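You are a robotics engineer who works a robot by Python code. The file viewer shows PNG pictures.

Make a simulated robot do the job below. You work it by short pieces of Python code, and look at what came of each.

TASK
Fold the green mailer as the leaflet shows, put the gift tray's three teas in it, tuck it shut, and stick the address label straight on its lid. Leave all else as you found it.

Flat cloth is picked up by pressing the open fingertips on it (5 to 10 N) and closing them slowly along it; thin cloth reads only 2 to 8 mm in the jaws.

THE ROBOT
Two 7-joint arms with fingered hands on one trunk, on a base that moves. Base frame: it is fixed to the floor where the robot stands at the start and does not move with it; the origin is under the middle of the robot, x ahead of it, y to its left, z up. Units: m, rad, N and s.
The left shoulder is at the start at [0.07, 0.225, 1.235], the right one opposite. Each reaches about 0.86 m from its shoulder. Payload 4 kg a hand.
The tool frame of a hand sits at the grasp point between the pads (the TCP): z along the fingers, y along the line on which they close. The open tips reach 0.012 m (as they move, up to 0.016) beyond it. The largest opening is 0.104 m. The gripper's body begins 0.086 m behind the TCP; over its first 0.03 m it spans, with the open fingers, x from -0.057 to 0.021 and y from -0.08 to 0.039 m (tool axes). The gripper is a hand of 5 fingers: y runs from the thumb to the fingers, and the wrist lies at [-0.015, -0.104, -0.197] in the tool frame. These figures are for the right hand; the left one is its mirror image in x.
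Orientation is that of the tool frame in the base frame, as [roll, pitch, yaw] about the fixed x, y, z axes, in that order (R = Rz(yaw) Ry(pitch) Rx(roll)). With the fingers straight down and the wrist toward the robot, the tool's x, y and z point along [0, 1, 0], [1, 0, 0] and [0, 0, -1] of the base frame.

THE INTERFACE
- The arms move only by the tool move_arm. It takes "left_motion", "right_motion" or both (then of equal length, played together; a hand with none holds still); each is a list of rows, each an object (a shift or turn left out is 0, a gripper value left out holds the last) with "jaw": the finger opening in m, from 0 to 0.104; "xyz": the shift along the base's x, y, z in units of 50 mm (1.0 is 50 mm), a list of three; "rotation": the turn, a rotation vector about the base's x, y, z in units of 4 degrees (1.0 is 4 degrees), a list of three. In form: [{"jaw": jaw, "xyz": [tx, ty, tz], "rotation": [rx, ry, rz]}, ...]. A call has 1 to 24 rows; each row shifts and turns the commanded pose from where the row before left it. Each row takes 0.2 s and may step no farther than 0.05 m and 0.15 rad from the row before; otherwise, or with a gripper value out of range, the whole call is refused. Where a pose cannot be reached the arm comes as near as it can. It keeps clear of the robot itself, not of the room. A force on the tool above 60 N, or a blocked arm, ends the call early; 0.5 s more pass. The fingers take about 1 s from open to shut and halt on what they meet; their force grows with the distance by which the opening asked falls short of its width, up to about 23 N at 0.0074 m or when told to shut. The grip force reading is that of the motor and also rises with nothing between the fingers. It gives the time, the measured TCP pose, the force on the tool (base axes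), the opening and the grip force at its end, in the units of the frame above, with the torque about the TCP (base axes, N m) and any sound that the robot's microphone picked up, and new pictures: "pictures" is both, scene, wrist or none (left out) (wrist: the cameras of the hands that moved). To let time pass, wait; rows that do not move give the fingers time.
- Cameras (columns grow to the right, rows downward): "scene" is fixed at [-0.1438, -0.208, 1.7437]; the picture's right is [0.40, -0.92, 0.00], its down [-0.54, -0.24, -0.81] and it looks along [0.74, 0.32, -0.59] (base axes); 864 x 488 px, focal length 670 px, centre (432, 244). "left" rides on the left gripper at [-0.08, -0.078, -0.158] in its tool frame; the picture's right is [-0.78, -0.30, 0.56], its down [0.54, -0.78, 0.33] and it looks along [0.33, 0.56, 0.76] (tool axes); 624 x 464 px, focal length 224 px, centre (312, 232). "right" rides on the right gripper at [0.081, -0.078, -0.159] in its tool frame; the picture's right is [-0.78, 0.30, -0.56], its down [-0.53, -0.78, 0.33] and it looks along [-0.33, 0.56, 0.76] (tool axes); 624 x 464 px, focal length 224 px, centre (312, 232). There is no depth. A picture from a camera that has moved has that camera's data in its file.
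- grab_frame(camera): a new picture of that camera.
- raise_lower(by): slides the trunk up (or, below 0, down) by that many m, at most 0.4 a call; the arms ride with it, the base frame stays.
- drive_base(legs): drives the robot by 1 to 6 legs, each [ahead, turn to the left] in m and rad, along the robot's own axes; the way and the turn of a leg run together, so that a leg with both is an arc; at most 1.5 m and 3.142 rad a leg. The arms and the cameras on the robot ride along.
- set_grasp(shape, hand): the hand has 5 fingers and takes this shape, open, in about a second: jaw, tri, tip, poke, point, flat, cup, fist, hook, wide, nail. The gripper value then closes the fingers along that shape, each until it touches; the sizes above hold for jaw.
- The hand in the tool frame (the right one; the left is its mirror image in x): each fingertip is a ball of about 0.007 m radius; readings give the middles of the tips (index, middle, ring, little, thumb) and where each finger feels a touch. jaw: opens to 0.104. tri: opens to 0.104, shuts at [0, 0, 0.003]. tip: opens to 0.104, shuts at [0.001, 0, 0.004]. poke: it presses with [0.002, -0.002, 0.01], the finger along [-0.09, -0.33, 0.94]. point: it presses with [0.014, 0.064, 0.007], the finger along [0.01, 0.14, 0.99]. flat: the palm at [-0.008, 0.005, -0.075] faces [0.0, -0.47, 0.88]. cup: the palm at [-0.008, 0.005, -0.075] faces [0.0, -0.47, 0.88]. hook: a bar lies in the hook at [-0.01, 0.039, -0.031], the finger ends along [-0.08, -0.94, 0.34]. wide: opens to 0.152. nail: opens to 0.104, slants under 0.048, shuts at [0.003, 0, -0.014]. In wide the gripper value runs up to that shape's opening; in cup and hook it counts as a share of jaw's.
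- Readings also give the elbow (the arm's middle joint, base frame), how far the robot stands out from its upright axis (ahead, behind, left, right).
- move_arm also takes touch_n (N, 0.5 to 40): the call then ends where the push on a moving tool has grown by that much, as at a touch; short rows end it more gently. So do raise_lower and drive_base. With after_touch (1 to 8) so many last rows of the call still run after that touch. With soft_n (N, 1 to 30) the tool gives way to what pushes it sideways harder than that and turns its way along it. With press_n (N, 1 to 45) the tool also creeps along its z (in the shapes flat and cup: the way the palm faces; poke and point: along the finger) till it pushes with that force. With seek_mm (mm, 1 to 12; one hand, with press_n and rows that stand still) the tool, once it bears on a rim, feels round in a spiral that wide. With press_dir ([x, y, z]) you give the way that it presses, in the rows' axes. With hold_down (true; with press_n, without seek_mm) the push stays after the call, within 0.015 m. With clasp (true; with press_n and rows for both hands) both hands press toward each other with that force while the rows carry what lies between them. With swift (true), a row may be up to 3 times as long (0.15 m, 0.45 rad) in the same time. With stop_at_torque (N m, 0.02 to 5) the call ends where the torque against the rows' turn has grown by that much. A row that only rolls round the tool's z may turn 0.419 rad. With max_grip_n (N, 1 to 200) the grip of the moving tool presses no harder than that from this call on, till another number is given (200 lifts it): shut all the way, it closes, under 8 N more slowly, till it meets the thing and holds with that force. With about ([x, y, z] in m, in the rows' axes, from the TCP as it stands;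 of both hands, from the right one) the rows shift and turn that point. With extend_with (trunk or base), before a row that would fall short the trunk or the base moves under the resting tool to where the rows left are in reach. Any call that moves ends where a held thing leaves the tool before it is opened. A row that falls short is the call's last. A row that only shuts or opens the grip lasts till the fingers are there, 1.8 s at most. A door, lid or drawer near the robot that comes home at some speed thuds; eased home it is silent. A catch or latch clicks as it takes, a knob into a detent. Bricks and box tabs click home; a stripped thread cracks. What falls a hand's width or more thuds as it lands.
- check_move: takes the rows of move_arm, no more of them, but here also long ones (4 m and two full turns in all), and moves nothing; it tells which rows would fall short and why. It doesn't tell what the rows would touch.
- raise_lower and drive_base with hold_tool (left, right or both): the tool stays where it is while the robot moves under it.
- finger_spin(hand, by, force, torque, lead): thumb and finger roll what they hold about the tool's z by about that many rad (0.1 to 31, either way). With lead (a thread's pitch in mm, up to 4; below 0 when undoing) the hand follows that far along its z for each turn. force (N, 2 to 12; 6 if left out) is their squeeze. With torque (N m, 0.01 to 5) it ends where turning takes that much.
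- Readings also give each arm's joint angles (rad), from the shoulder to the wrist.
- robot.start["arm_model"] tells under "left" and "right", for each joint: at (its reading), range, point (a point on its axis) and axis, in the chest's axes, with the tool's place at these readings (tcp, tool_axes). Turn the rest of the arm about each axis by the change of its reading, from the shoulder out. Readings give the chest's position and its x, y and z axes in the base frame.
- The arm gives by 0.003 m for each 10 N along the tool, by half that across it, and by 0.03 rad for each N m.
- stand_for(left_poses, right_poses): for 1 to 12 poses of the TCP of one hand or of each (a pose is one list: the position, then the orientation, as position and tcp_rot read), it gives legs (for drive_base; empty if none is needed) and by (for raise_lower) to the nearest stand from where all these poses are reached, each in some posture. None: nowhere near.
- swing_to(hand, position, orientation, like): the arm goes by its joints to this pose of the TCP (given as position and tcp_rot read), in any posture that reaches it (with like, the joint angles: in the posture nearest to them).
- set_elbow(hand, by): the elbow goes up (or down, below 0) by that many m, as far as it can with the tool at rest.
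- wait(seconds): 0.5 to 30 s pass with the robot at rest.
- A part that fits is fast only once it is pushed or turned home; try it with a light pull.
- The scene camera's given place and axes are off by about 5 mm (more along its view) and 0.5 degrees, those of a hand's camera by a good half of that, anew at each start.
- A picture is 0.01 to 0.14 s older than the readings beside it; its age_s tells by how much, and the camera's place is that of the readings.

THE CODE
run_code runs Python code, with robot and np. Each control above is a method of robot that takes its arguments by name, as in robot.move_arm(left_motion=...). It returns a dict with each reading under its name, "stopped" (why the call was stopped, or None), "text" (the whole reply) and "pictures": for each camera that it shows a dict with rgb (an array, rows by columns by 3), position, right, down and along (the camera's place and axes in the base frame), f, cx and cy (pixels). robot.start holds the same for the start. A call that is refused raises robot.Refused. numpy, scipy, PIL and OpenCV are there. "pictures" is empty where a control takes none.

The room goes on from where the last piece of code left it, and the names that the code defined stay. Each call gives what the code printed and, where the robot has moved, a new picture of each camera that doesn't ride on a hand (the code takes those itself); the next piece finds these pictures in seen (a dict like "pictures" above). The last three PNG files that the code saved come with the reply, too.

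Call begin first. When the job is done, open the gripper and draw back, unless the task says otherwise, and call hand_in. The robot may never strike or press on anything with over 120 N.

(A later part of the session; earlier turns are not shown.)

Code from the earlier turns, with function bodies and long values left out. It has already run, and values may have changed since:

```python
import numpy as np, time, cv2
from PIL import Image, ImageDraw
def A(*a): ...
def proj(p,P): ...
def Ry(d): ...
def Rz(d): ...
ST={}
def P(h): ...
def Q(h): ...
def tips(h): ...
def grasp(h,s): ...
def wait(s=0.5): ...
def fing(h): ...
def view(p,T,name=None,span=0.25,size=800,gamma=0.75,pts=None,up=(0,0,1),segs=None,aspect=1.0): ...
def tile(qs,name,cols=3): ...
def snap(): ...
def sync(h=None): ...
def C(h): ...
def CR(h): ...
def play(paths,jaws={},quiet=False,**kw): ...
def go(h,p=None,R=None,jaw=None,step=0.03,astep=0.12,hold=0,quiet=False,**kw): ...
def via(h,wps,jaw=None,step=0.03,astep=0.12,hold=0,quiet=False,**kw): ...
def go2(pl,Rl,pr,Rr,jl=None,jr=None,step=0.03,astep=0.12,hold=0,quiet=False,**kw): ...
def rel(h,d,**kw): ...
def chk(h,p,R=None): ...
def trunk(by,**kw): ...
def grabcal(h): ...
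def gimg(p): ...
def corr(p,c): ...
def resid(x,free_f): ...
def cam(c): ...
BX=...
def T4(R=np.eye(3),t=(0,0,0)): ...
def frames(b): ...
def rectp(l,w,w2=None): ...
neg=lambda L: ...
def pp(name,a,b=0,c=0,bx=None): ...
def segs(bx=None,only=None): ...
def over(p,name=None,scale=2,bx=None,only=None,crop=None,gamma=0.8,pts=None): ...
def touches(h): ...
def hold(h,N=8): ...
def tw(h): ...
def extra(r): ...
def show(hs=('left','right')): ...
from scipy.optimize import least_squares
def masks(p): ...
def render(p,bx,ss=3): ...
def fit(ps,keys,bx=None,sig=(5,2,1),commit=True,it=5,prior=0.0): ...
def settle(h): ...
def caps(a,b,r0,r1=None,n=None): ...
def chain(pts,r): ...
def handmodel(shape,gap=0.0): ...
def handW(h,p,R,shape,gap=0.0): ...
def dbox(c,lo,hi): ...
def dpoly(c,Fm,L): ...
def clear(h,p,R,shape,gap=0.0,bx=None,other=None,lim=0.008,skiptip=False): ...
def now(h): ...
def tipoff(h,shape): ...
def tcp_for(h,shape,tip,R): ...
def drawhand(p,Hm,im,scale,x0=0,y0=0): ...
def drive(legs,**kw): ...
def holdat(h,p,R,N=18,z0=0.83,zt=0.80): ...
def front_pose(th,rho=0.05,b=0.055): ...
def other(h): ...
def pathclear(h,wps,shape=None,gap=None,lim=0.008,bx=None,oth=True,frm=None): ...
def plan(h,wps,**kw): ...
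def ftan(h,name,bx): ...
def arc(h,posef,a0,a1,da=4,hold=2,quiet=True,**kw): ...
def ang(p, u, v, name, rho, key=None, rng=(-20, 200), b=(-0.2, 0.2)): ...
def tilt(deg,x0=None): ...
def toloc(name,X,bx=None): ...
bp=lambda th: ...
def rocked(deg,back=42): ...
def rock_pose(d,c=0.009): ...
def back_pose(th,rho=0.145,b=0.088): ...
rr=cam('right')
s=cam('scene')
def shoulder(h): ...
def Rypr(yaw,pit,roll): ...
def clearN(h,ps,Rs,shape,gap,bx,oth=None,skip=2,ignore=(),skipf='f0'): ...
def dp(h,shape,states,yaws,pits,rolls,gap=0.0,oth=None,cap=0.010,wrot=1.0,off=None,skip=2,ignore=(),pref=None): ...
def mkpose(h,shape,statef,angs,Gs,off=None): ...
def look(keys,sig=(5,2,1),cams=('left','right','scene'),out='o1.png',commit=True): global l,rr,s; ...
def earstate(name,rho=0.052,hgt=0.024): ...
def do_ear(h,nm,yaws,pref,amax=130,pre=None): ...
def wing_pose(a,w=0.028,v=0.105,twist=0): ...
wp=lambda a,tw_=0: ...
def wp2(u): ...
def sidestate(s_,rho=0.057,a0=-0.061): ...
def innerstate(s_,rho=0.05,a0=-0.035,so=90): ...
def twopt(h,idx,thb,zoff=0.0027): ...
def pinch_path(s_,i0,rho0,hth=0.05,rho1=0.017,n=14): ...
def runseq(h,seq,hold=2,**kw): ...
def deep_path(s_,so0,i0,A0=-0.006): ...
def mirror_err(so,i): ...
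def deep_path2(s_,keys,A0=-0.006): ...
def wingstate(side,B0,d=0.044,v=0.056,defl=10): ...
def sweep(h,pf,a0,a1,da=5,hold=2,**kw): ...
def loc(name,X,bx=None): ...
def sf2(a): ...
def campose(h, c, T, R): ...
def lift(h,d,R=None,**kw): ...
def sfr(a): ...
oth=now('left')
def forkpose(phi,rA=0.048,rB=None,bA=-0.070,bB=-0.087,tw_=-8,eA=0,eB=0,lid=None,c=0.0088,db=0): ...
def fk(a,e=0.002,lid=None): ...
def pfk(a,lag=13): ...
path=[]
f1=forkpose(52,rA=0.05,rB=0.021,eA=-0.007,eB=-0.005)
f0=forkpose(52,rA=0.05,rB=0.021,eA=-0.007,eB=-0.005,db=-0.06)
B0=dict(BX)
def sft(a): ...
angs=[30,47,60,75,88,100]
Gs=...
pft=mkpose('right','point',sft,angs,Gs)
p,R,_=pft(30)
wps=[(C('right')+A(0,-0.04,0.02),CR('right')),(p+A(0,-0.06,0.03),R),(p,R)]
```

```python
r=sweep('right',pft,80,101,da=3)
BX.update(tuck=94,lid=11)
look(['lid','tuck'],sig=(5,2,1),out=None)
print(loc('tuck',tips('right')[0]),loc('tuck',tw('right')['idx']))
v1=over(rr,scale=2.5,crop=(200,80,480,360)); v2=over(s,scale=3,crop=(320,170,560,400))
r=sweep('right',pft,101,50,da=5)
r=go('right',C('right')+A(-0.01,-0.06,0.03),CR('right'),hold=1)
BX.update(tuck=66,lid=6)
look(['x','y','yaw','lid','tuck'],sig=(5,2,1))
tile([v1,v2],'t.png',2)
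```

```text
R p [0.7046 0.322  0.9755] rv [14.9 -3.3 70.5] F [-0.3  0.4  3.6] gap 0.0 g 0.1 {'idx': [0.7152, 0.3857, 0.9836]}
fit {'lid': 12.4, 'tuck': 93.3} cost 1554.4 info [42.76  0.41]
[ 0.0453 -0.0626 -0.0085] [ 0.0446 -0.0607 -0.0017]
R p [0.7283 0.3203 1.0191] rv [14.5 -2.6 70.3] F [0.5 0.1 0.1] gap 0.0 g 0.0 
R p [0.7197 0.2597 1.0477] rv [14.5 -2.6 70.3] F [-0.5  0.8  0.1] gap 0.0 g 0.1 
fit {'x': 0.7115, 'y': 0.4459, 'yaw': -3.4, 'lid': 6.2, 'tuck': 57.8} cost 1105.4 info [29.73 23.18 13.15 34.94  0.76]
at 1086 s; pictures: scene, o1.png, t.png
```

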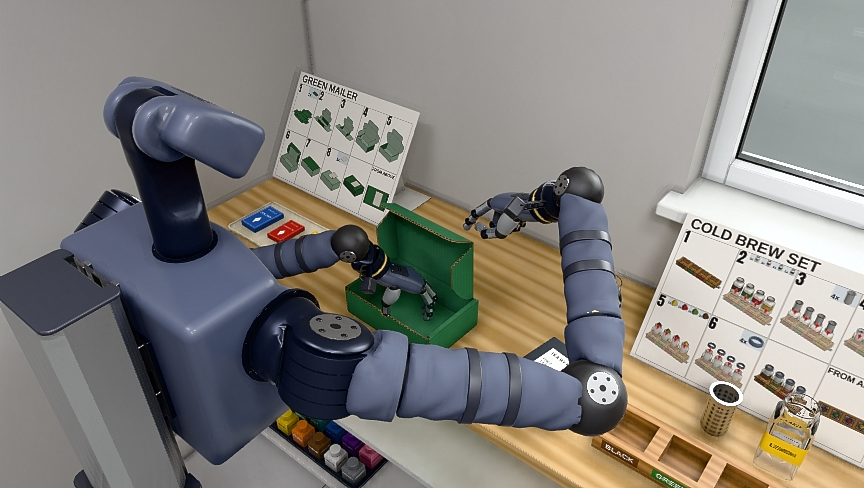

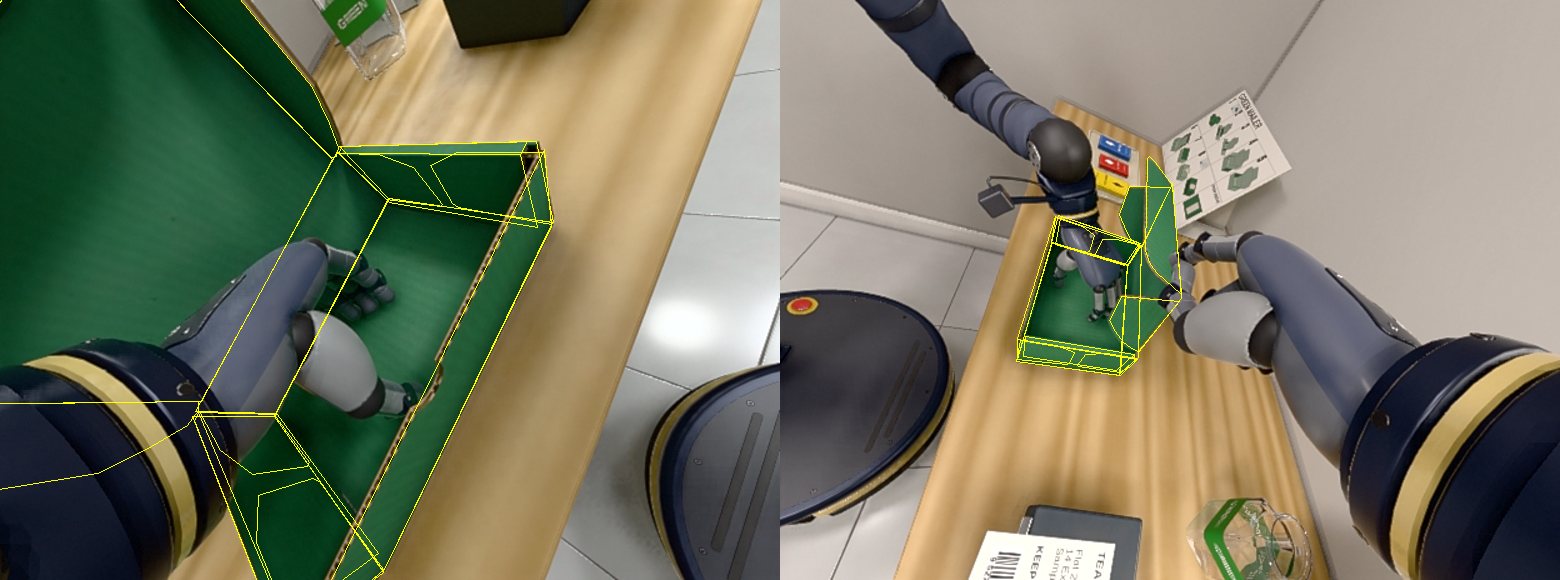

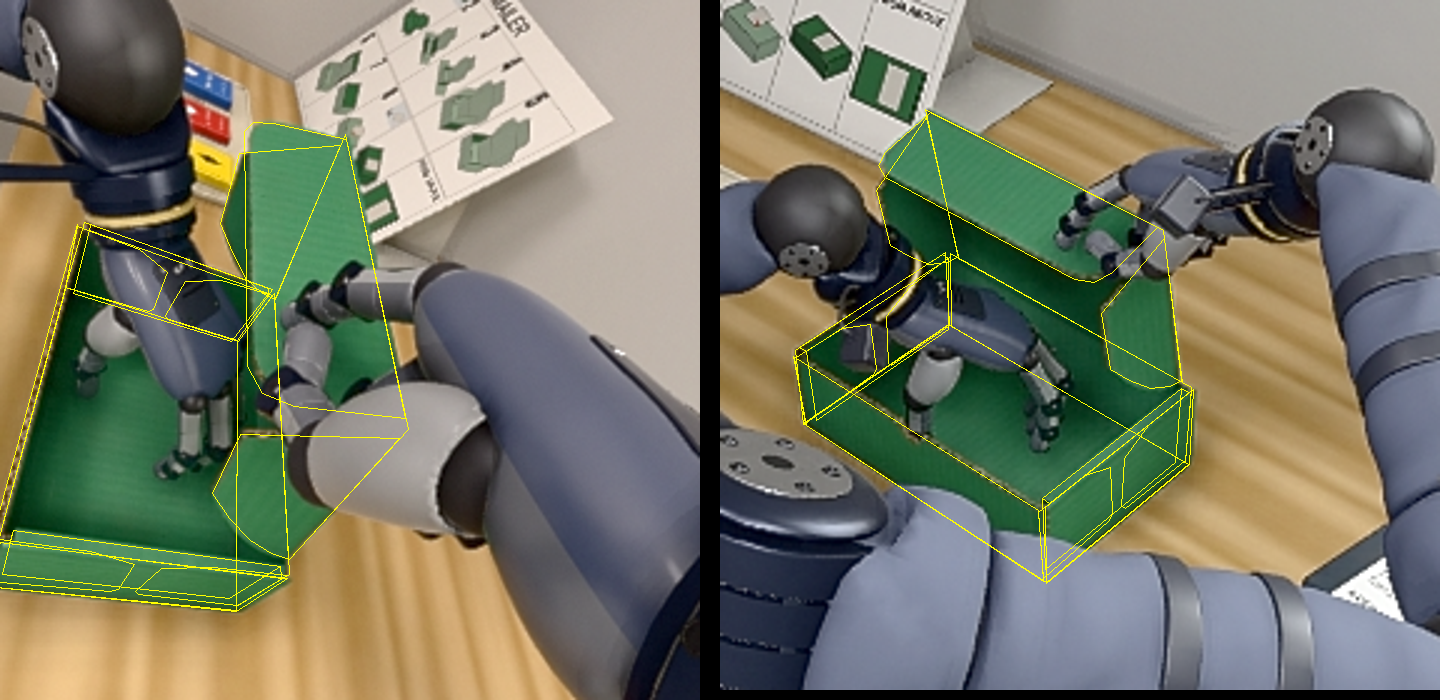

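```python
BX.update(tuck=59,x=0.712,y=0.4462)
r=lift('left',A(0,0,0.012))
p0=P('left')
wl_=[(p0+A(-0.008,0,0.075),Q('left')),(A(0.63,0.50,0.90),Rypr(-35,0,0)),(A(0.62,0.66,0.93),Rypr(-30,0,0)),(A(0.66,0.80,0.92),Rypr(-30,5,0))]
ok=plan('left',wl_,gap=0.063)
if ok[1] and all(v[0]>1 or 'base' in k or 'table' in k for k,v in ok[0].items()):
    r=via('left',wl_,hold=1)
    t1=cam('left')
    r=go('left',A(0.70,0.93,0.91),Rypr(-80,10,0),hold=1)
    t2=cam('left'); s=cam('scene')
    tile([Image.fromarray(t1['rgb']),Image.fromarray(t2['rgb'])],'t.png',2)
```

```text
!! off by [-0.0005  0.0022 -0.0136] 0.10563306773186773
clear: {} | every row is in reach
L p [0.6608 0.7989 0.9209] rv [  1.3   4.9 -29.9] F [0.6 0.1 0.6] gap 0.0622 g 0.0 
L p [0.7002 0.9294 0.9106] rv [  6.6   8.2 -79.7] F [ 0.1 -0.1  0.1] gap 0.0622 g 0.1
at 1093 s; pictures: scene, t.png
```

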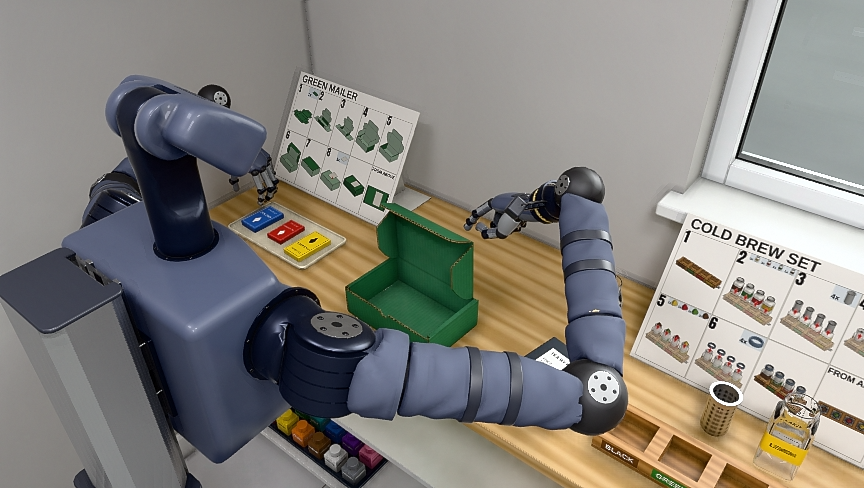

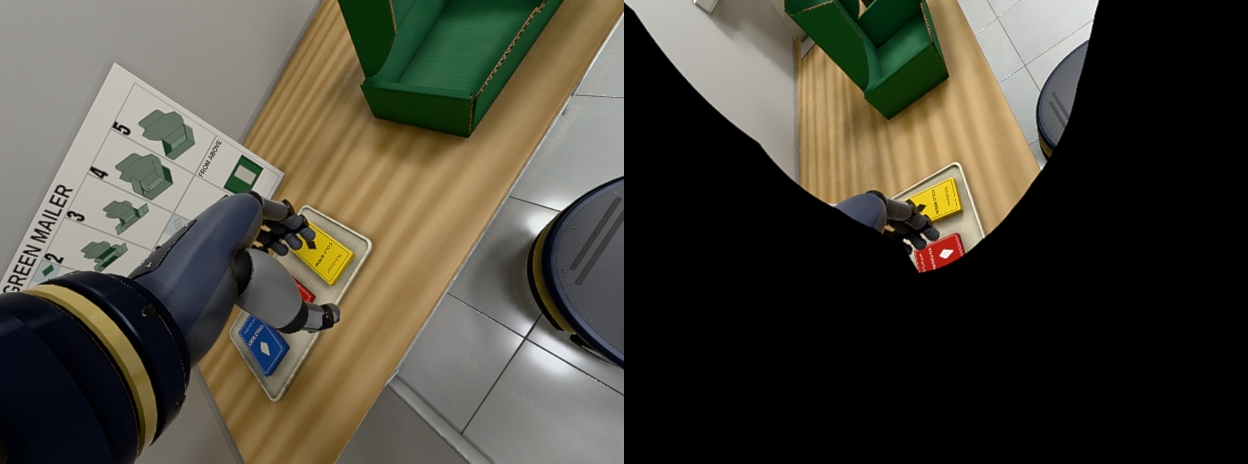

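```python
print(ST['left']['el'],ST['left']['q'])
w1=(A(0.72,0.76,0.92),Rypr(-60,10,0)); w2=(A(0.76,0.76,0.92),Rypr(-75,22,0))
ok=plan('left',[w1,w2],gap=0.063)
r=go('left',*w1,hold=1); t2=cam('left'); print(ST['left']['el'],ST['left']['q'])
r=go('left',*w2,hold=1); t3=cam('left'); print(ST['left']['el'],ST['left']['q'])
tile([Image.fromarray(t2['rgb']),Image.fromarray(t3['rgb'])],'t.png',2)
```

```text
[0.4101 0.9445 1.0424] [ 0.719  1.065 -0.309  1.255  1.536 -1.817 -1.393]
clear: {} | every row is in reach
L p [0.7214 0.7594 0.9207] rv [  5.1   9.1 -60.1] F [-0.9 -0.1  0.2] gap 0.0622 g 0.0 
[0.43   0.9139 1.0075] [ 0.684  0.913 -0.36   1.717  1.377 -1.646 -0.593]
L p [0.7593 0.7596 0.9208] rv [ 14.2  18.9 -73.9] F [ 0.2 -0.1  0.2] gap 0.0622 g 0.0 
[0.4955 0.8776 1.0308] [ 0.977  0.773 -0.627  1.471  1.281 -1.819 -0.84 ]
at 1096 s; pictures: scene, t.png
```

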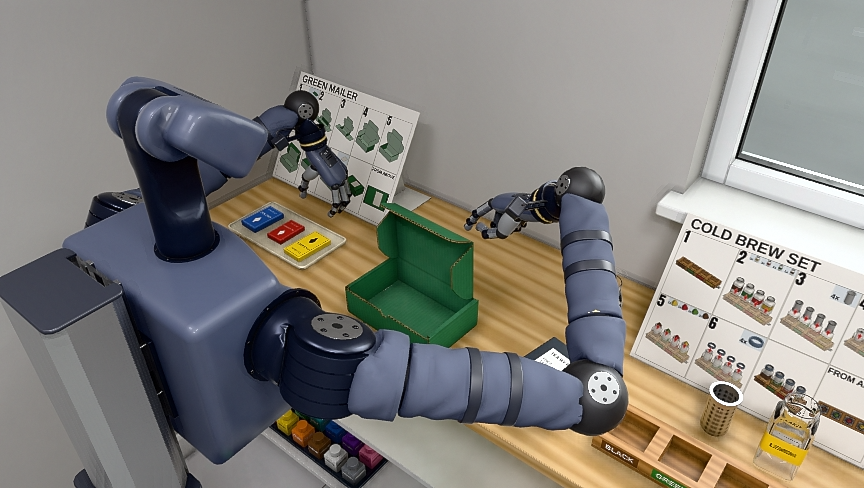

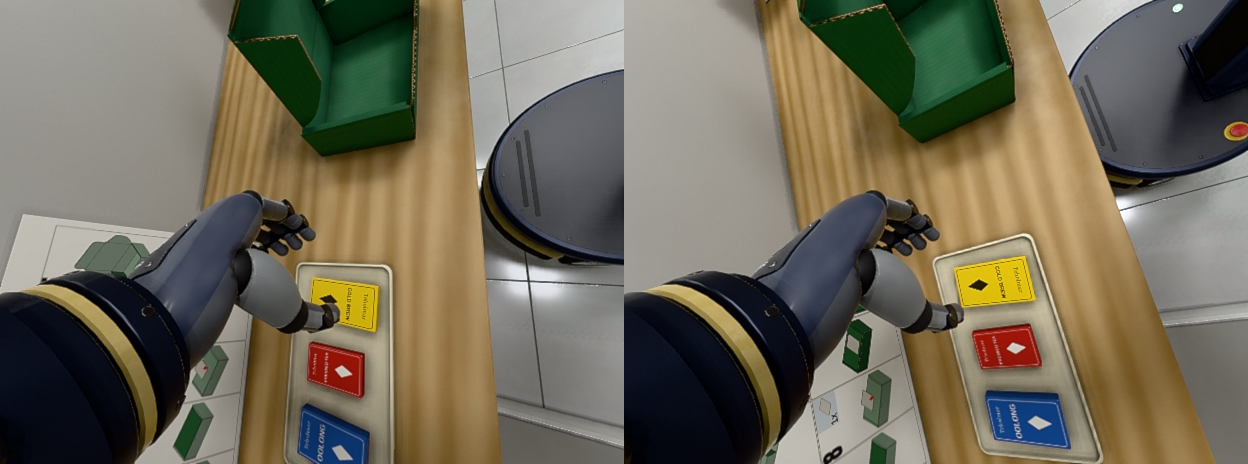

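```python
s=cam('scene')
def cmask(p,c):
    hsv=cv2.cvtColor(np.asarray(p['rgb']).astype(np.uint8),cv2.COLOR_RGB2HSV).astype(int); h,sa,v=hsv[...,0],hsv[...,1],hsv[...,2]
    if c=='Y': m=(h>=21)&(h<=34)&(sa>175)&(v>60)
    if c=='R': m=((h<=6)|(h>=172))&(sa>150)&(v>45)
    if c=='B': m=(h>=98)&(h<=118)&(sa>150)&(v>45)
    return m.astype(np.uint8)
def cub(q):
    x,y,yaw,L,Wd,zt,zb=q
    return np.array([A(x,y,0)+Rz(yaw)@A(sx*L/2,sy*Wd/2,0)+A(0,0,z) for z in (zt,zb) for sx,sy in ((1,1),(1,-1),(-1,-1),(-1,1))])
def cubsegs(q):
    V=cub(q); return [(V[i],V[(i+1)%4]) for i in range(4)]+[(V[4+i],V[4+(i+1)%4]) for i in range(4)]+[(V[i],V[i+4]) for i in range(4)]
def hullmask(p,c,q):
    m=cmask(p,c); uv=np.array([proj(p,X) for X in cub(q)]); roi=np.zeros_like(m)
    cv2.fillConvexPoly(roi,cv2.convexHull(uv.astype(np.int32)),1); roi=cv2.dilate(roi,np.ones((21,21),np.uint8))
    m=cv2.morphologyEx(m*roi,cv2.MORPH_CLOSE,np.ones((5,5),np.uint8)); n,lab,st,_=cv2.connectedComponentsWithStats(m)
    k=1+np.argmax(st[1:,4]); pts=np.argwhere(lab==k)[:,::-1]+0.5
    return pts
ANG=np.radians(np.arange(0,360,10)); DIRS=np.c_[np.cos(ANG),np.sin(ANG)]
def fitcub(c,q0,pics,zb=0.784):
    obs=[(hullmask(p,c,q0)@DIRS.T).max(0)+0.45*abs(DIRS).sum(1) for p in pics]
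    def res(v):
        V=cub(list(v)+[zb]); return np.concatenate([(np.array([proj(p,X) for X in V])@DIRS.T).max(0)-o for p,o in zip(pics,obs)])
    r_=least_squares(res,q0[:6],loss='soft_l1',x_scale=[.001,.001,1,.001,.001,.001]); print(c,np.round(r_.x,4),'rms',np.round(np.sqrt((r_.fun**2).mean()),2))
    return list(r_.x)+[zb]
TEA={}
TEA['Y']=fitcub('Y',[0.75,0.80,0,0.1,0.06,0.8,0.784],[t3,s])
TEA['R']=fitcub('R',[0.755,0.89,0,0.08,0.05,0.8,0.784],[t2,t3,s])
TEA['B']=fitcub('B',[0.755,0.975,0,0.09,0.06,0.8,0.784],[t3,s])
sg=sum([cubsegs(q) for q in TEA.values()],[])
tile([view(p,A(0.755,0.89,0.79),span=0.32,size=600,segs=sg,up=(1,0,0) if p is not s else (0,0,1)) for p in (t1,t2,t3,s)],'t.png',2)
```

```text
Y [ 0.7451  0.8009 -4.6433  0.0975  0.0553  0.7934] rms 0.69
R [ 0.7537  0.8854 -0.7002  0.0773  0.0469  0.7964] rms 0.65
B [ 0.7542  0.9746 -3.7517  0.0888  0.0529  0.7964] rms 0.73
at 1096 s; pictures: t.png
```

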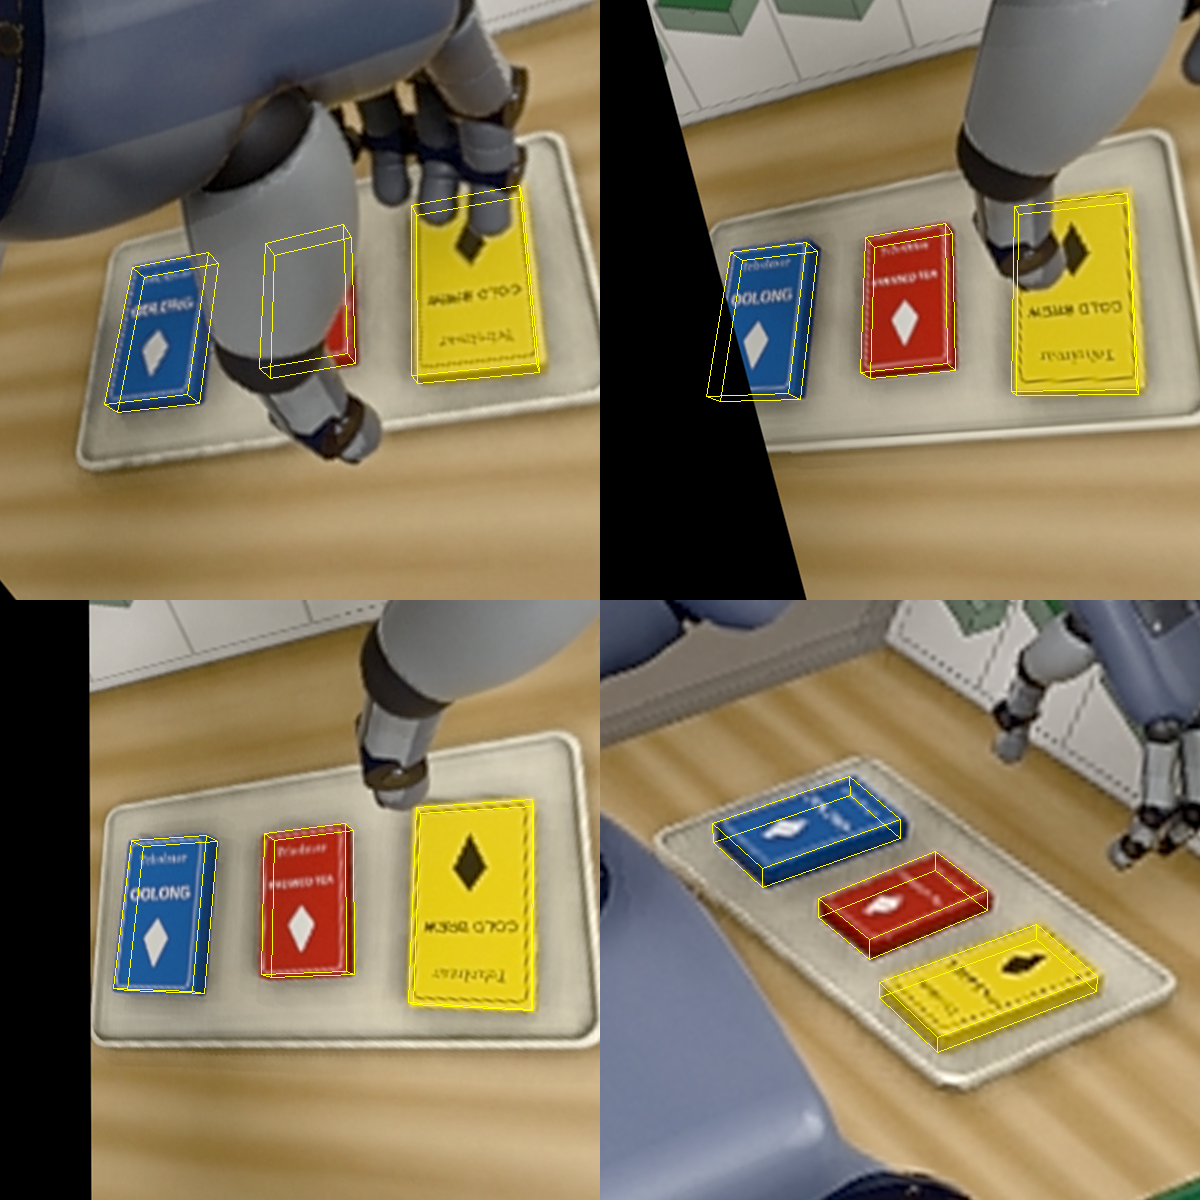

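```python
TEA['Y'][3:6]=[0.100,0.058,0.796]; TEA['R'][3:6]=[0.080,0.049,0.799]; TEA['B'][3:6]=[0.091,0.056,0.799]
def flt(c): return {k:v for k,v in c.items() if 'table' not in k and 'base' not in k and 'tray' not in k and '/e' not in k and '/s' not in k}
for roll in (10,15,20,25):
    R=Rypr(-90+BX['yaw'],0,roll)
    for dz in (0,0.04,0.075):
        p=pp('base',-0.003-(0.01 if dz>0.05 else 0),0,0); p[2]=0.794+dz
        print('Y',roll,dz,flt(clear('left',p,R,'jaw',0.068,lim=0.015)))
for nm,b_,roll,g_ in (('B',-0.062,0,0.098),('B',-0.062,-8,0.098),('R',0.058,0,0.088),('R',0.058,10,0.088),('R',0.058,20,0.088),('B',0.062,20,0.098)):
    R=Rypr(BX['yaw'],0,roll)
    for dz in (0,0.04,0.075):
        p=pp('base',-0.004,b_,0); p[2]=0.795+dz
        print(nm,roll,dz,flt(clear('left',p,R,'jaw',g_,lim=0.012)))
Ry_=Rypr(-90+TEA['Y'][2],0,18)
print(chk('left',[(A(0.745,0.801,0.87),Ry_),(A(0.745,0.801,0.795),Ry_),(A(0.745,0.801,0.88),Ry_),(A(0.66,0.6,0.88),Ry_),(A(0.70,0.446,0.87),Ry_),(A(0.71,0.446,0.794),Ry_)]))
```

```text
Y 10 0 {'cuff/tuck': 3, 'cuff/wl': -9}
Y 10 0.04 {'cuff/tuck': -10, 'cuff/wl': 12}
Y 10 0.075 {'cuff/tuck': -3}
Y 15 0 {'cuff/wl': 5}
Y 15 0.04 {'cuff/tuck': 5}
Y 15 0.075 {'cuff/tuck': 11}
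Y 20 0 {}
Y 20 0.04 {}
Y 20 0.075 {}
Y 25 0 {}
Y 25 0.04 {}
Y 25 0.075 {}
B 0 0 {'th/front': 2, 'f1/back': 9, 'f3/lid': 10}
B 0 0.04 {'th/front': 6, 'f1/back': 12, 'f3/lid': 7}
B 0 0.075 {'f3/lid': 4}
B -8 0 {'th/front': 2, 'f1/back': 9, 'f3/lid': 11}
B -8 0.04 {'th/front': 6, 'f1/back': 12, 'f3/lid': 7}
B -8 0.075 {'f3/lid': 5}
R 0 0 {'th/front': 6, 'f3/wl': 0, 'f3/ml': -2, 'f3/il': -2}
R 0 0.04 {'th/front': 9, 'f3/lid': 10, 'palm/wl': -14, 'f3/ml': 1, 'f3/il': 1}
R 0 0.075 {'f3/lid': 7, 'palm/wl': -14}
R 10 0 {'th/front': 6, 'f0/back': 12, 'f3/wl': 4, 'f3/ml': 7, 'f3/il': 4}
R 10 0.04 {'th/front': 9, 'f3/lid': 9, 'f3/wl': -1, 'f3/ml': 6, 'f3/il': 6}
R 10 0.075 {'f3/lid': 7, 'f3/wl': -2}
R 20 0 {'th/front': 6, 'f0/back': 12, 'f3/lid': 12, 'f3/il': 9}
R 20 0.04 {'th/front': 9, 'f3/lid': 9, 'f3/wl': 3}
R 20 0.075 {'f3/lid': 6, 'f3/wl': 3}
B 20 0 {'th/front': 2, 'f0/back': 9, 'f3/lid': 9, 'f3/wl': 8, 'f3/ml': 11, 'f3/il': 5}
B 20 0.04 {'th/front': 5, 'f0/back': 12, 'f3/lid': 6, 'f3/wl': -1, 'f3/ml': 11, 'f3/il': 11}
B 20 0.075 {'f3/lid': 3, 'f3/wl': -1}
every row is in reach
at 1096 s; pictures: scene
```

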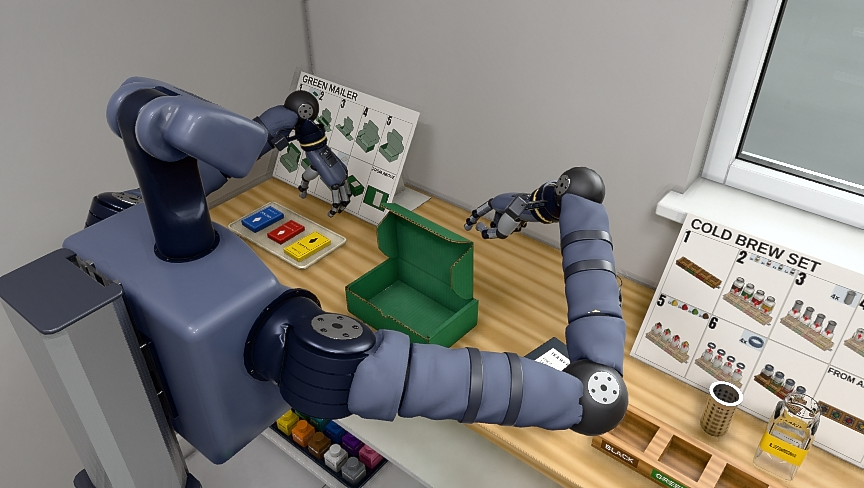

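```python
r=grasp('left','tri'); sync('left')
Ry_=Rypr(-90+TEA['Y'][2],0,18)
cy=A(TEA['Y'][0],TEA['Y'][1],0)
r=via('left',[(cy+A(-0.002,0,0.87),Ry_),(cy+A(-0.002,0,0.825),Ry_)],jaw=0.070,hold=1)
l=cam('left'); s=cam('scene'); print(ST['left']['q'],ST['left']['el']); print(np.round(tips('left'),4))
sg=sum([cubsegs(q) for q in TEA.values()],[])
pts=[A(t[0],t[1],0.79) for t in tips('left')[[0,1,4]]]
tile([view(l,cy+A(0,0,0.8),span=0.2,size=650,segs=sg,pts=pts),view(s,cy+A(0,0,0.8),span=0.25,size=650,segs=sg,pts=pts)],'t.png',2)
```

```text
L p [0.7442 0.8004 0.8257] rv [ 13.8 -15.3 -93.8] F [-0.3 -0.1  0.6] gap 0.0712 g 0.0 
[ 0.489  0.932 -0.323  1.438  1.634 -1.429 -1.67 ] [0.3956 0.9185 0.9819]
[[0.7341 0.7592 0.82  ]
 [0.7503 0.7573 0.8252]
 [0.7505 0.8072 0.8866]
 [0.7595 0.8071 0.8949]
 [0.7489 0.8425 0.8226]]
at 1099 s; pictures: scene, t.png
```

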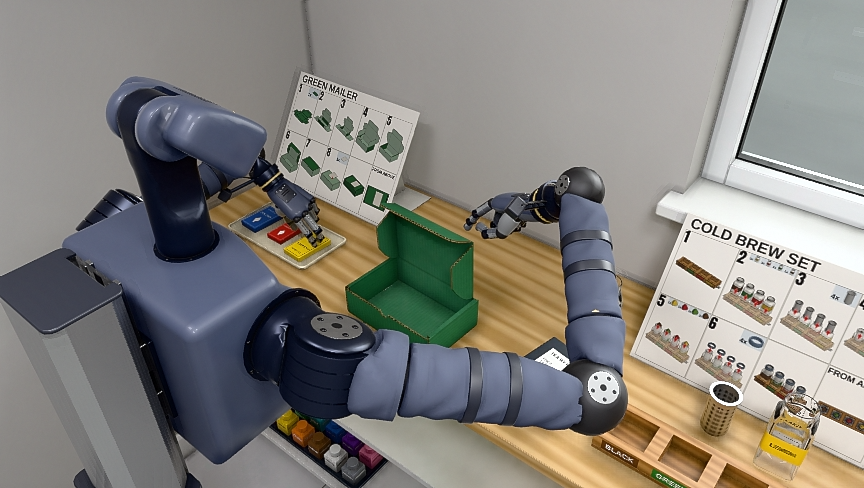

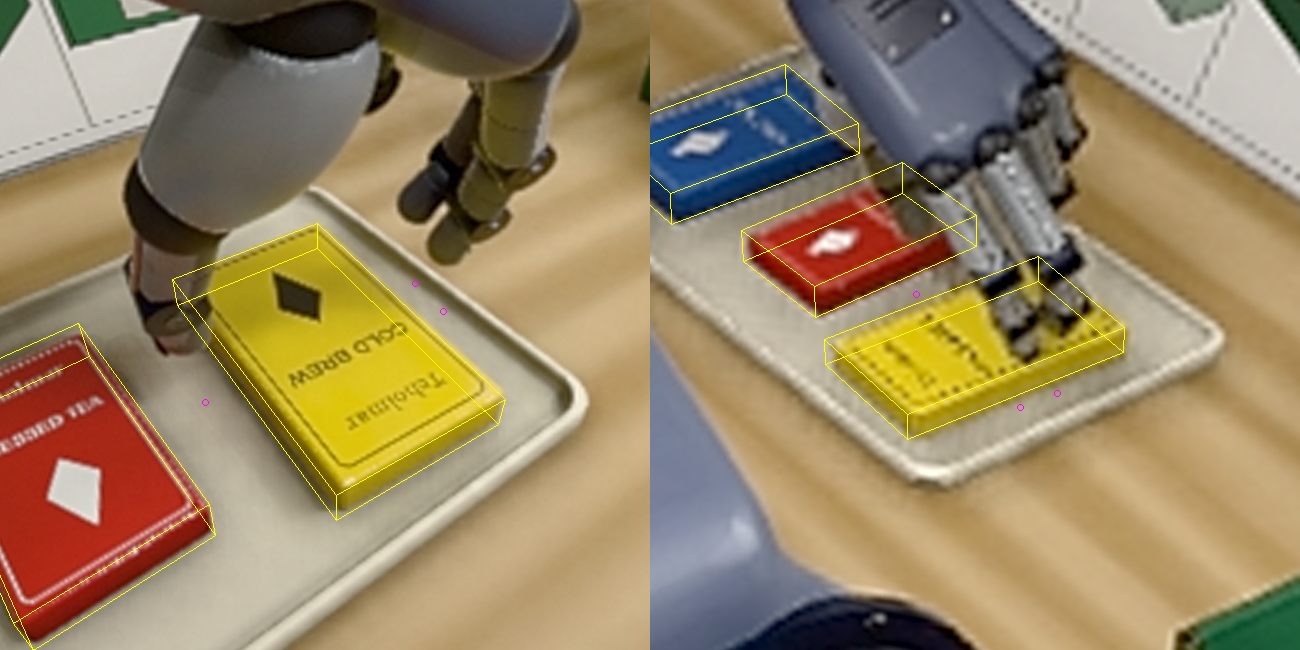

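```python
r=go('left',cy+A(-0.002,0.001,0.805),Ry_,step=0.01,quiet=True)
r=go('left',cy+A(-0.002,0.001,0.792),Ry_,step=0.003,touch_n=1.5)
zt=P('left')[2]; print('z',zt)
r=go('left',A(*C('left')[:2],max(zt,0.7945)+0.001),Ry_,hold=1)
r=go('left',jaw=0.0,hold=3,max_grip_n=8)
pg=P('left'); Rg=Q('left')
r=go('left',C('left')+A(0,0,0.03),CR('left'),step=0.008,hold=3)
l=cam('left'); s=cam('scene')
tile([view(l,cy+A(0,0,0.82),span=0.2,size=650),view(s,cy+A(0,0,0.82),span=0.25,size=650)],'t.png',2)
```

```text
L p [0.7448 0.8016 0.7983] rv [ 13.8 -15.3 -93.7] F [-0.4 -0.8  0.4] gap 0.0709 g 0.1 {'idx': [0.7335, 0.7573, 0.7834]}
    stopped in row 5 (left hand): the force on the tool changed by as much as was asked 
z 0.7983
L p [0.7434 0.8017 0.7997] rv [ 13.9 -14.7 -93.8] F [ 0.7  0.1 -0.2] gap 0.0699 g 0.1 
L p [0.7435 0.8017 0.7997] rv [ 13.9 -14.7 -93.8] F [-0.3 -0.1  0.5] gap 0.0525 g 7.6 {'idx': [0.7348, 0.7744, 0.7936], 'mid': [0.7498, 0.7731, 0.7973], 'thumb': [0.7469, 0.832, 0.7962]}
L p [0.7428 0.802  0.8301] rv [ 13.9 -14.7 -93.8] F [ 0.1  0.  -0.5] gap 0.0524 g 8.0 {'idx': [0.7334, 0.7742, 0.8232], 'mid': [0.7496, 0.7735, 0.8285], 'thumb': [0.7459, 0.8316, 0.828]}
at 1105 s; pictures: scene, t.png
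```

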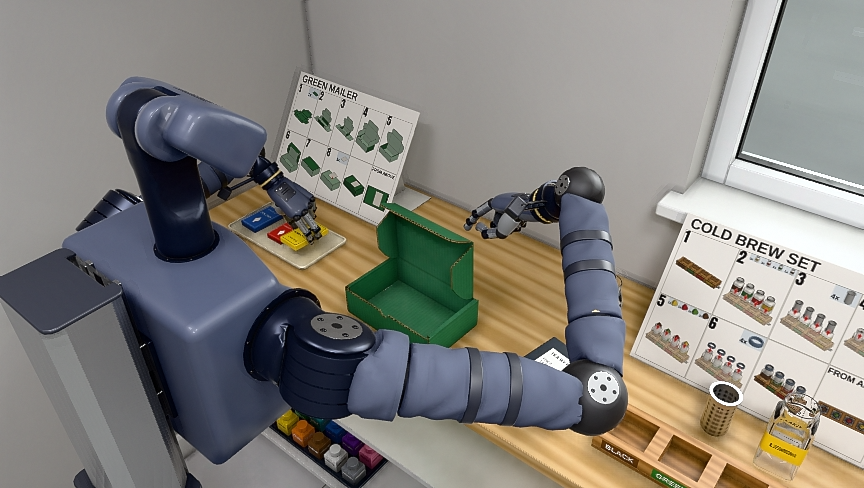

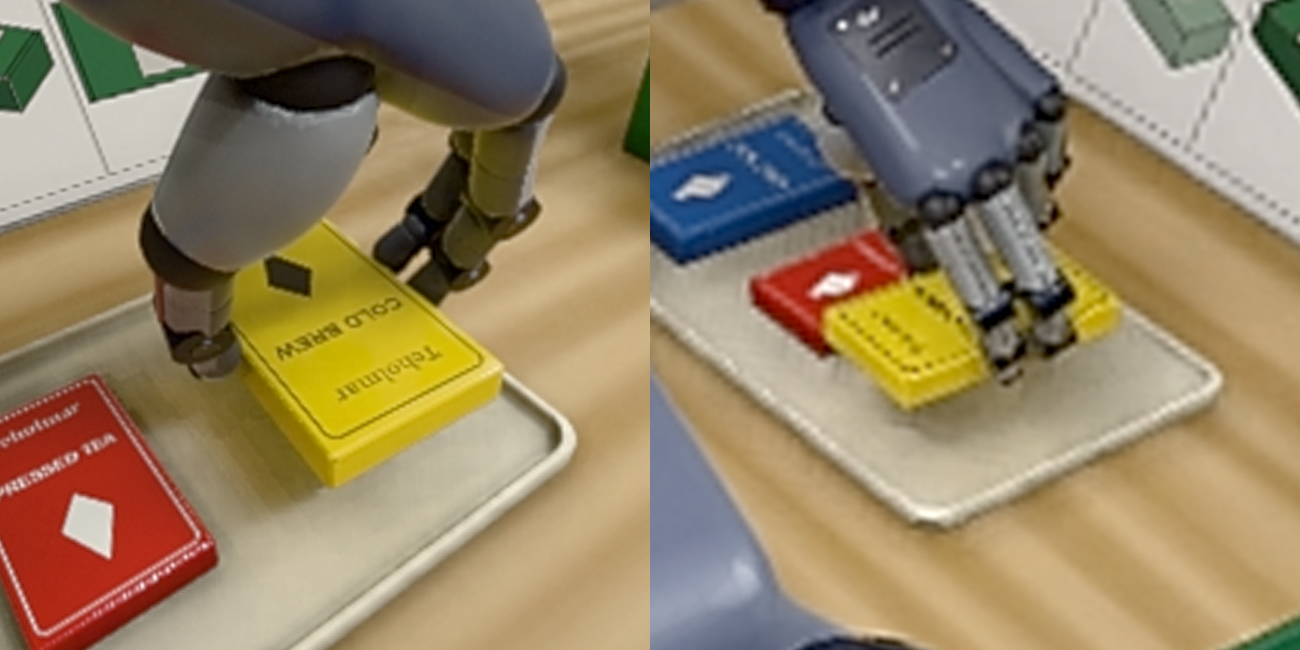

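```python
Rp=Rz(BX['yaw']-TEA['Y'][2])@Ry_
def bp(a,b,z): 
    p=pp('base',a,b,0); p[2]=z; return p
wps=[(A(0.72,0.79,0.885),Ry_),(bp(-0.065,0.22,0.89),Rp),(bp(-0.065,0.02,0.89),Rp),(bp(-0.012,0.003,0.885),Rp),(bp(-0.003,0.003,0.86),Rp)]
ok=plan('left',wps,gap=0.055)
r=go('right',A(0.68,0.22,1.0),Rypr(60,-5,10),quiet=True)
if ok[1] and all(v[0]>2 for v in ok[0].values()):
    r=via('left',wps,step=0.02,hold=2)
    look(['x','y','yaw','lid'],sig=(3,1),out=None,commit=False)
    off=A(TEA['Y'][0],TEA['Y'][1],0)-pg
    q=list(TEA['Y']); c_=P('left')+Rz(BX['yaw']-TEA['Y'][2])@off; q[0],q[1],q[2]=c_[0],c_[1],BX['yaw']; q[5]=0.798+P('left')[2]-pg[2]; q[6]=0.7834+P('left')[2]-pg[2]
    tile([view(p,bp(0,0,0.84),span=0.3,size=600,segs=cubsegs(q)+segs(only=['base','front','il','ir'])) for p in (l,rr,s)],'t.png',3)
```

```text
clear: {'palm/tuck': (7, 3)} | every row is in reach
L p [0.7087 0.4486 0.8612] rv [ 14.1 -14.7 -92.7] F [0.4 0.1 0. ] gap 0.0524 g 7.6 {'idx': [0.7008, 0.4206, 0.8539], 'mid': [0.7158, 0.4204, 0.8602], 'thumb': [0.7115, 0.4781, 0.8579]}
fit {'x': 0.7134, 'y': 0.447, 'yaw': -3.3, 'lid': 7.0} cost 3197.3 info [21.   30.86 12.16 55.18]
at 1113 s; pictures: scene, t.png
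```

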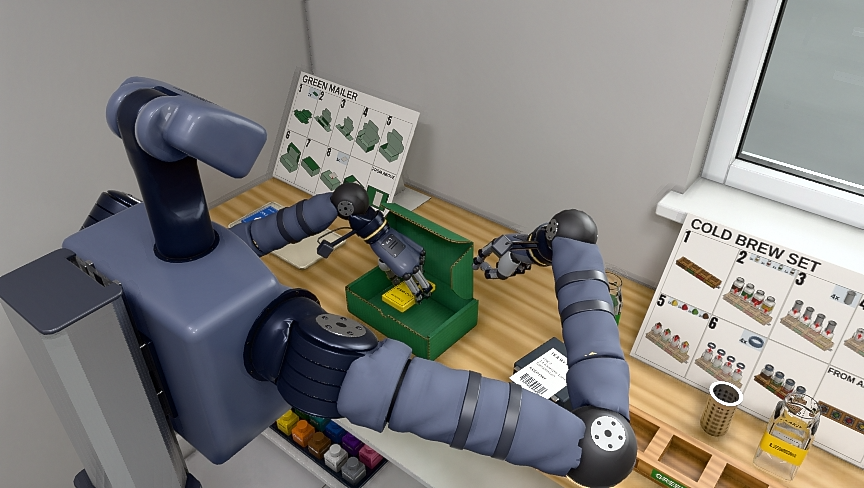

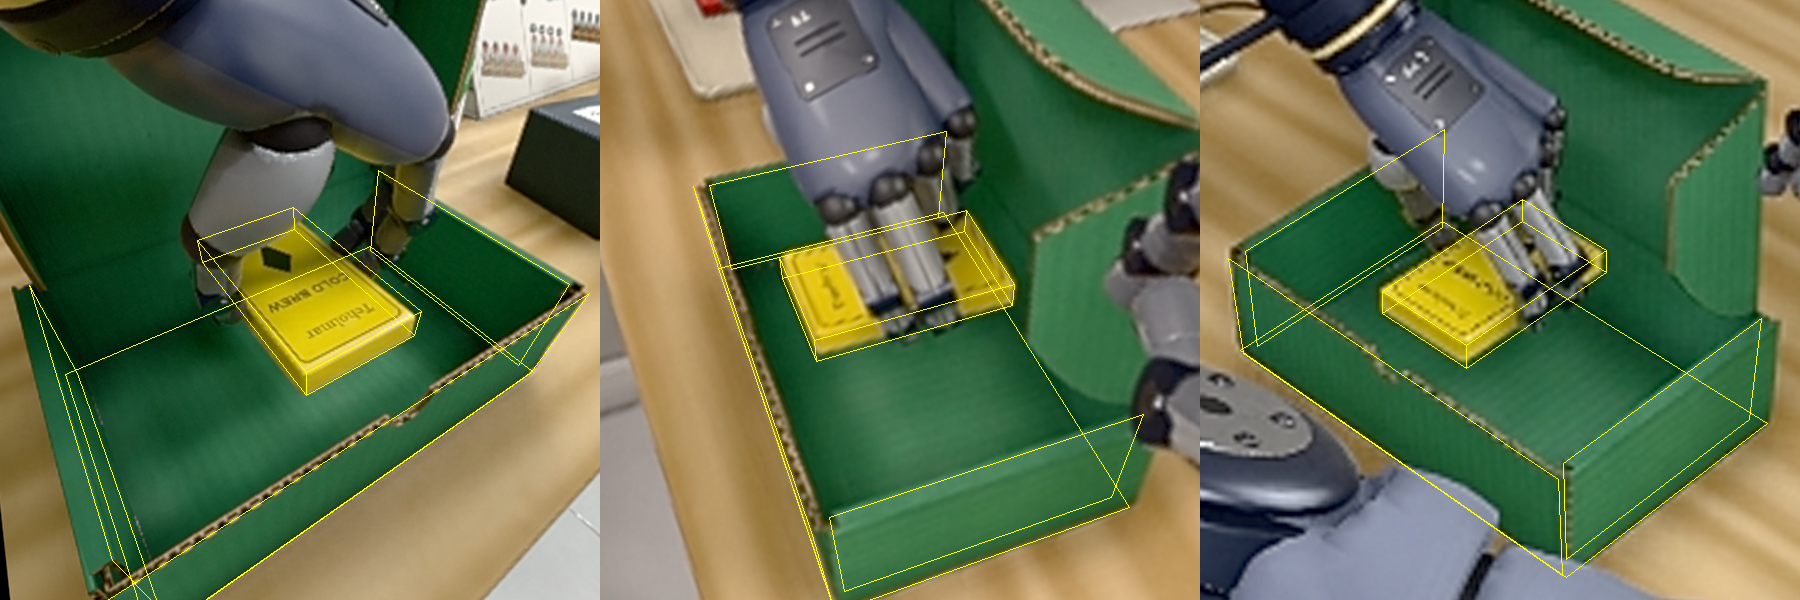

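```python
r=go('left',bp(0.002,0.003,0.808),Rp,step=0.015,quiet=True)
r=go('left',bp(0.002,0.003,0.797),Rp,step=0.003,touch_n=1.2)
r=go('left',jaw=0.070,hold=2)
wps=[(bp(-0.002,0.003,0.84),Rp),(bp(-0.03,0.003,0.885),Rp),(bp(-0.07,0.02,0.89),Rp),(bp(-0.07,0.2,0.90),Rypr(-50,0,10))]
ok=plan('left',wps,gap=0.07)
r=via('left',wps[:3],step=0.02,hold=1)
look(['x','y','yaw','lid'],sig=(3,1),out=None,commit=False)
c_=bp(0.003,0.003,0); TEA['Y']=[c_[0],c_[1],BX['yaw'],0.100,0.058,0.798,0.783]
tile([view(p,bp(0,0,0.80),span=0.3,size=600,segs=cubsegs(TEA['Y'])+segs(only=['base'])) for p in (l,rr,s)],'t.png',3)
```

```text
L p [0.7131 0.4478 0.7985] rv [ 14.1 -14.7 -92.7] F [ 0.1 -0.2  0.1] gap 0.0521 g 8.3 {'idx': [0.7033, 0.4206, 0.7907], 'mid': [0.7219, 0.4191, 0.7982], 'thumb': [0.7163, 0.4776, 0.7965]}
    stopped in row 4 (left hand): the force on the tool changed by as much as was asked 
L p [0.7128 0.4481 0.7986] rv [ 14.1 -14.7 -92.7] F [-0.7 -0.2  0. ] gap 0.0694 g 0.0 
clear: {} | every row is in reach
L p [0.6431 0.4719 0.8912] rv [ 13.8 -14.3 -92.6] F [ 0.1 -0.7 -1.1] gap 0.0694 g 0.0 
fit {'x': 0.7144, 'y': 0.4463, 'yaw': -3.4, 'lid': 7.3} cost 2031.2 info [ 7.67 15.83  5.44 44.75]
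at 1120 s; pictures: scene, t.png
```

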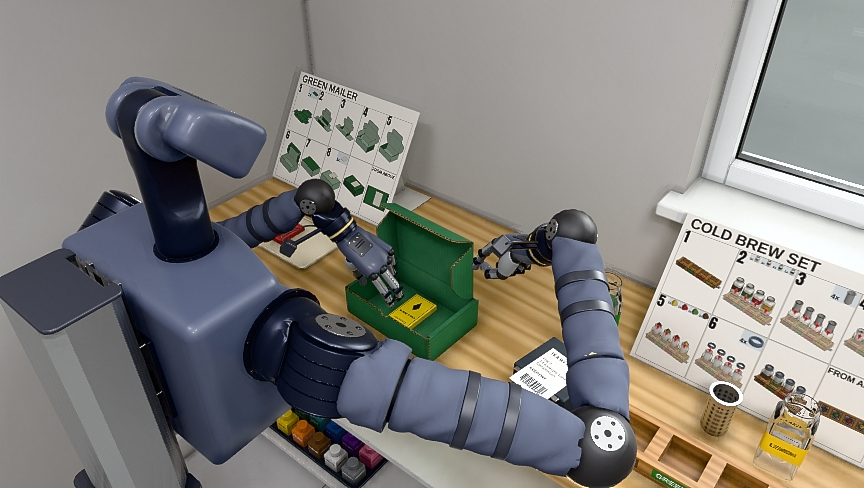

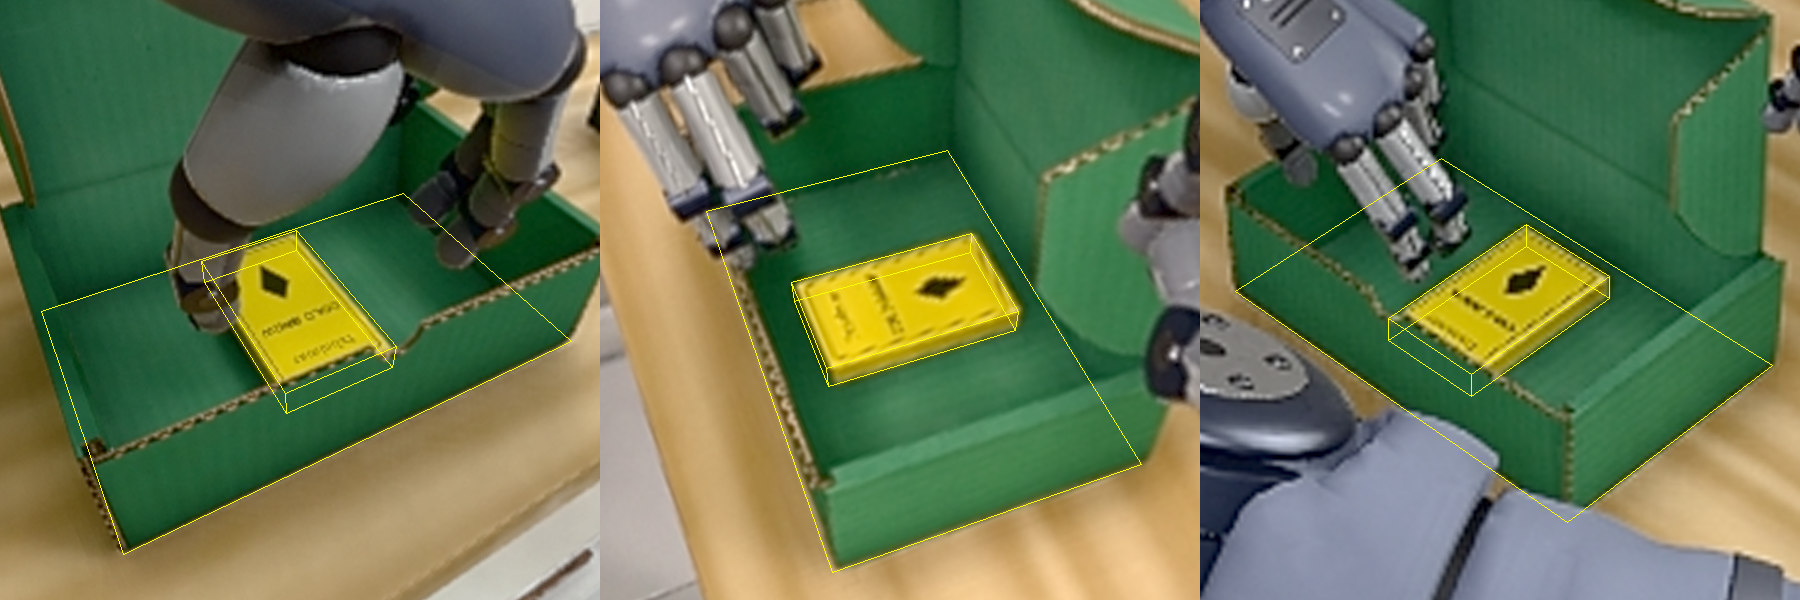

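```python
BX.update(x=0.713,y=0.4464,lid=7)
Rr_=Rypr(TEA['R'][2],0,14); cr=A(TEA['R'][0],TEA['R'][1]-0.003,0)
wps=[(bp(-0.07,0.2,0.90),Rypr(-50,0,10)),(A(0.72,0.82,0.88),Rypr(-10,0,14)),(cr+A(0,0,0.86),Rr_),(cr+A(0,0,0.825),Rr_)]
ok=plan('left',wps,gap=0.094)
if ok[1]:
    r=via('left',wps,jaw=0.094,hold=1)
    l=cam('left'); s=cam('scene'); print(ST['left']['q'],ST['left']['el']); print(np.round(tips('left'),4))
    sg=sum([cubsegs(TEA[k]) for k in 'RB'],[])
    pts=[A(t[0],t[1],0.791) for t in tips('left')[[0,1,4]]]
    tile([view(l,cr+A(0,0.02,0.8),span=0.22,size=650,segs=sg,pts=pts),view(s,cr+A(0,0,0.8),span=0.25,size=650,segs=sg,pts=pts)],'t.png',2)
```

```text
clear: {} | every row is in reach
L p [0.7529 0.8844 0.8237] rv [13.6 -0.1 -0.9] F [-0.3 -1.4 -0.2] gap 0.0937 g 0.1 
[ 0.23   0.916 -0.154  1.775  0.599 -1.216  0.194] [0.3503 0.9165 0.96  ]
[[0.8068 0.8758 0.818 ]
 [0.8066 0.8929 0.8216]
 [0.7465 0.8962 0.883 ]
 [0.7457 0.906  0.8928]
 [0.698  0.8857 0.8208]]
at 1124 s; pictures: scene, t.png
```

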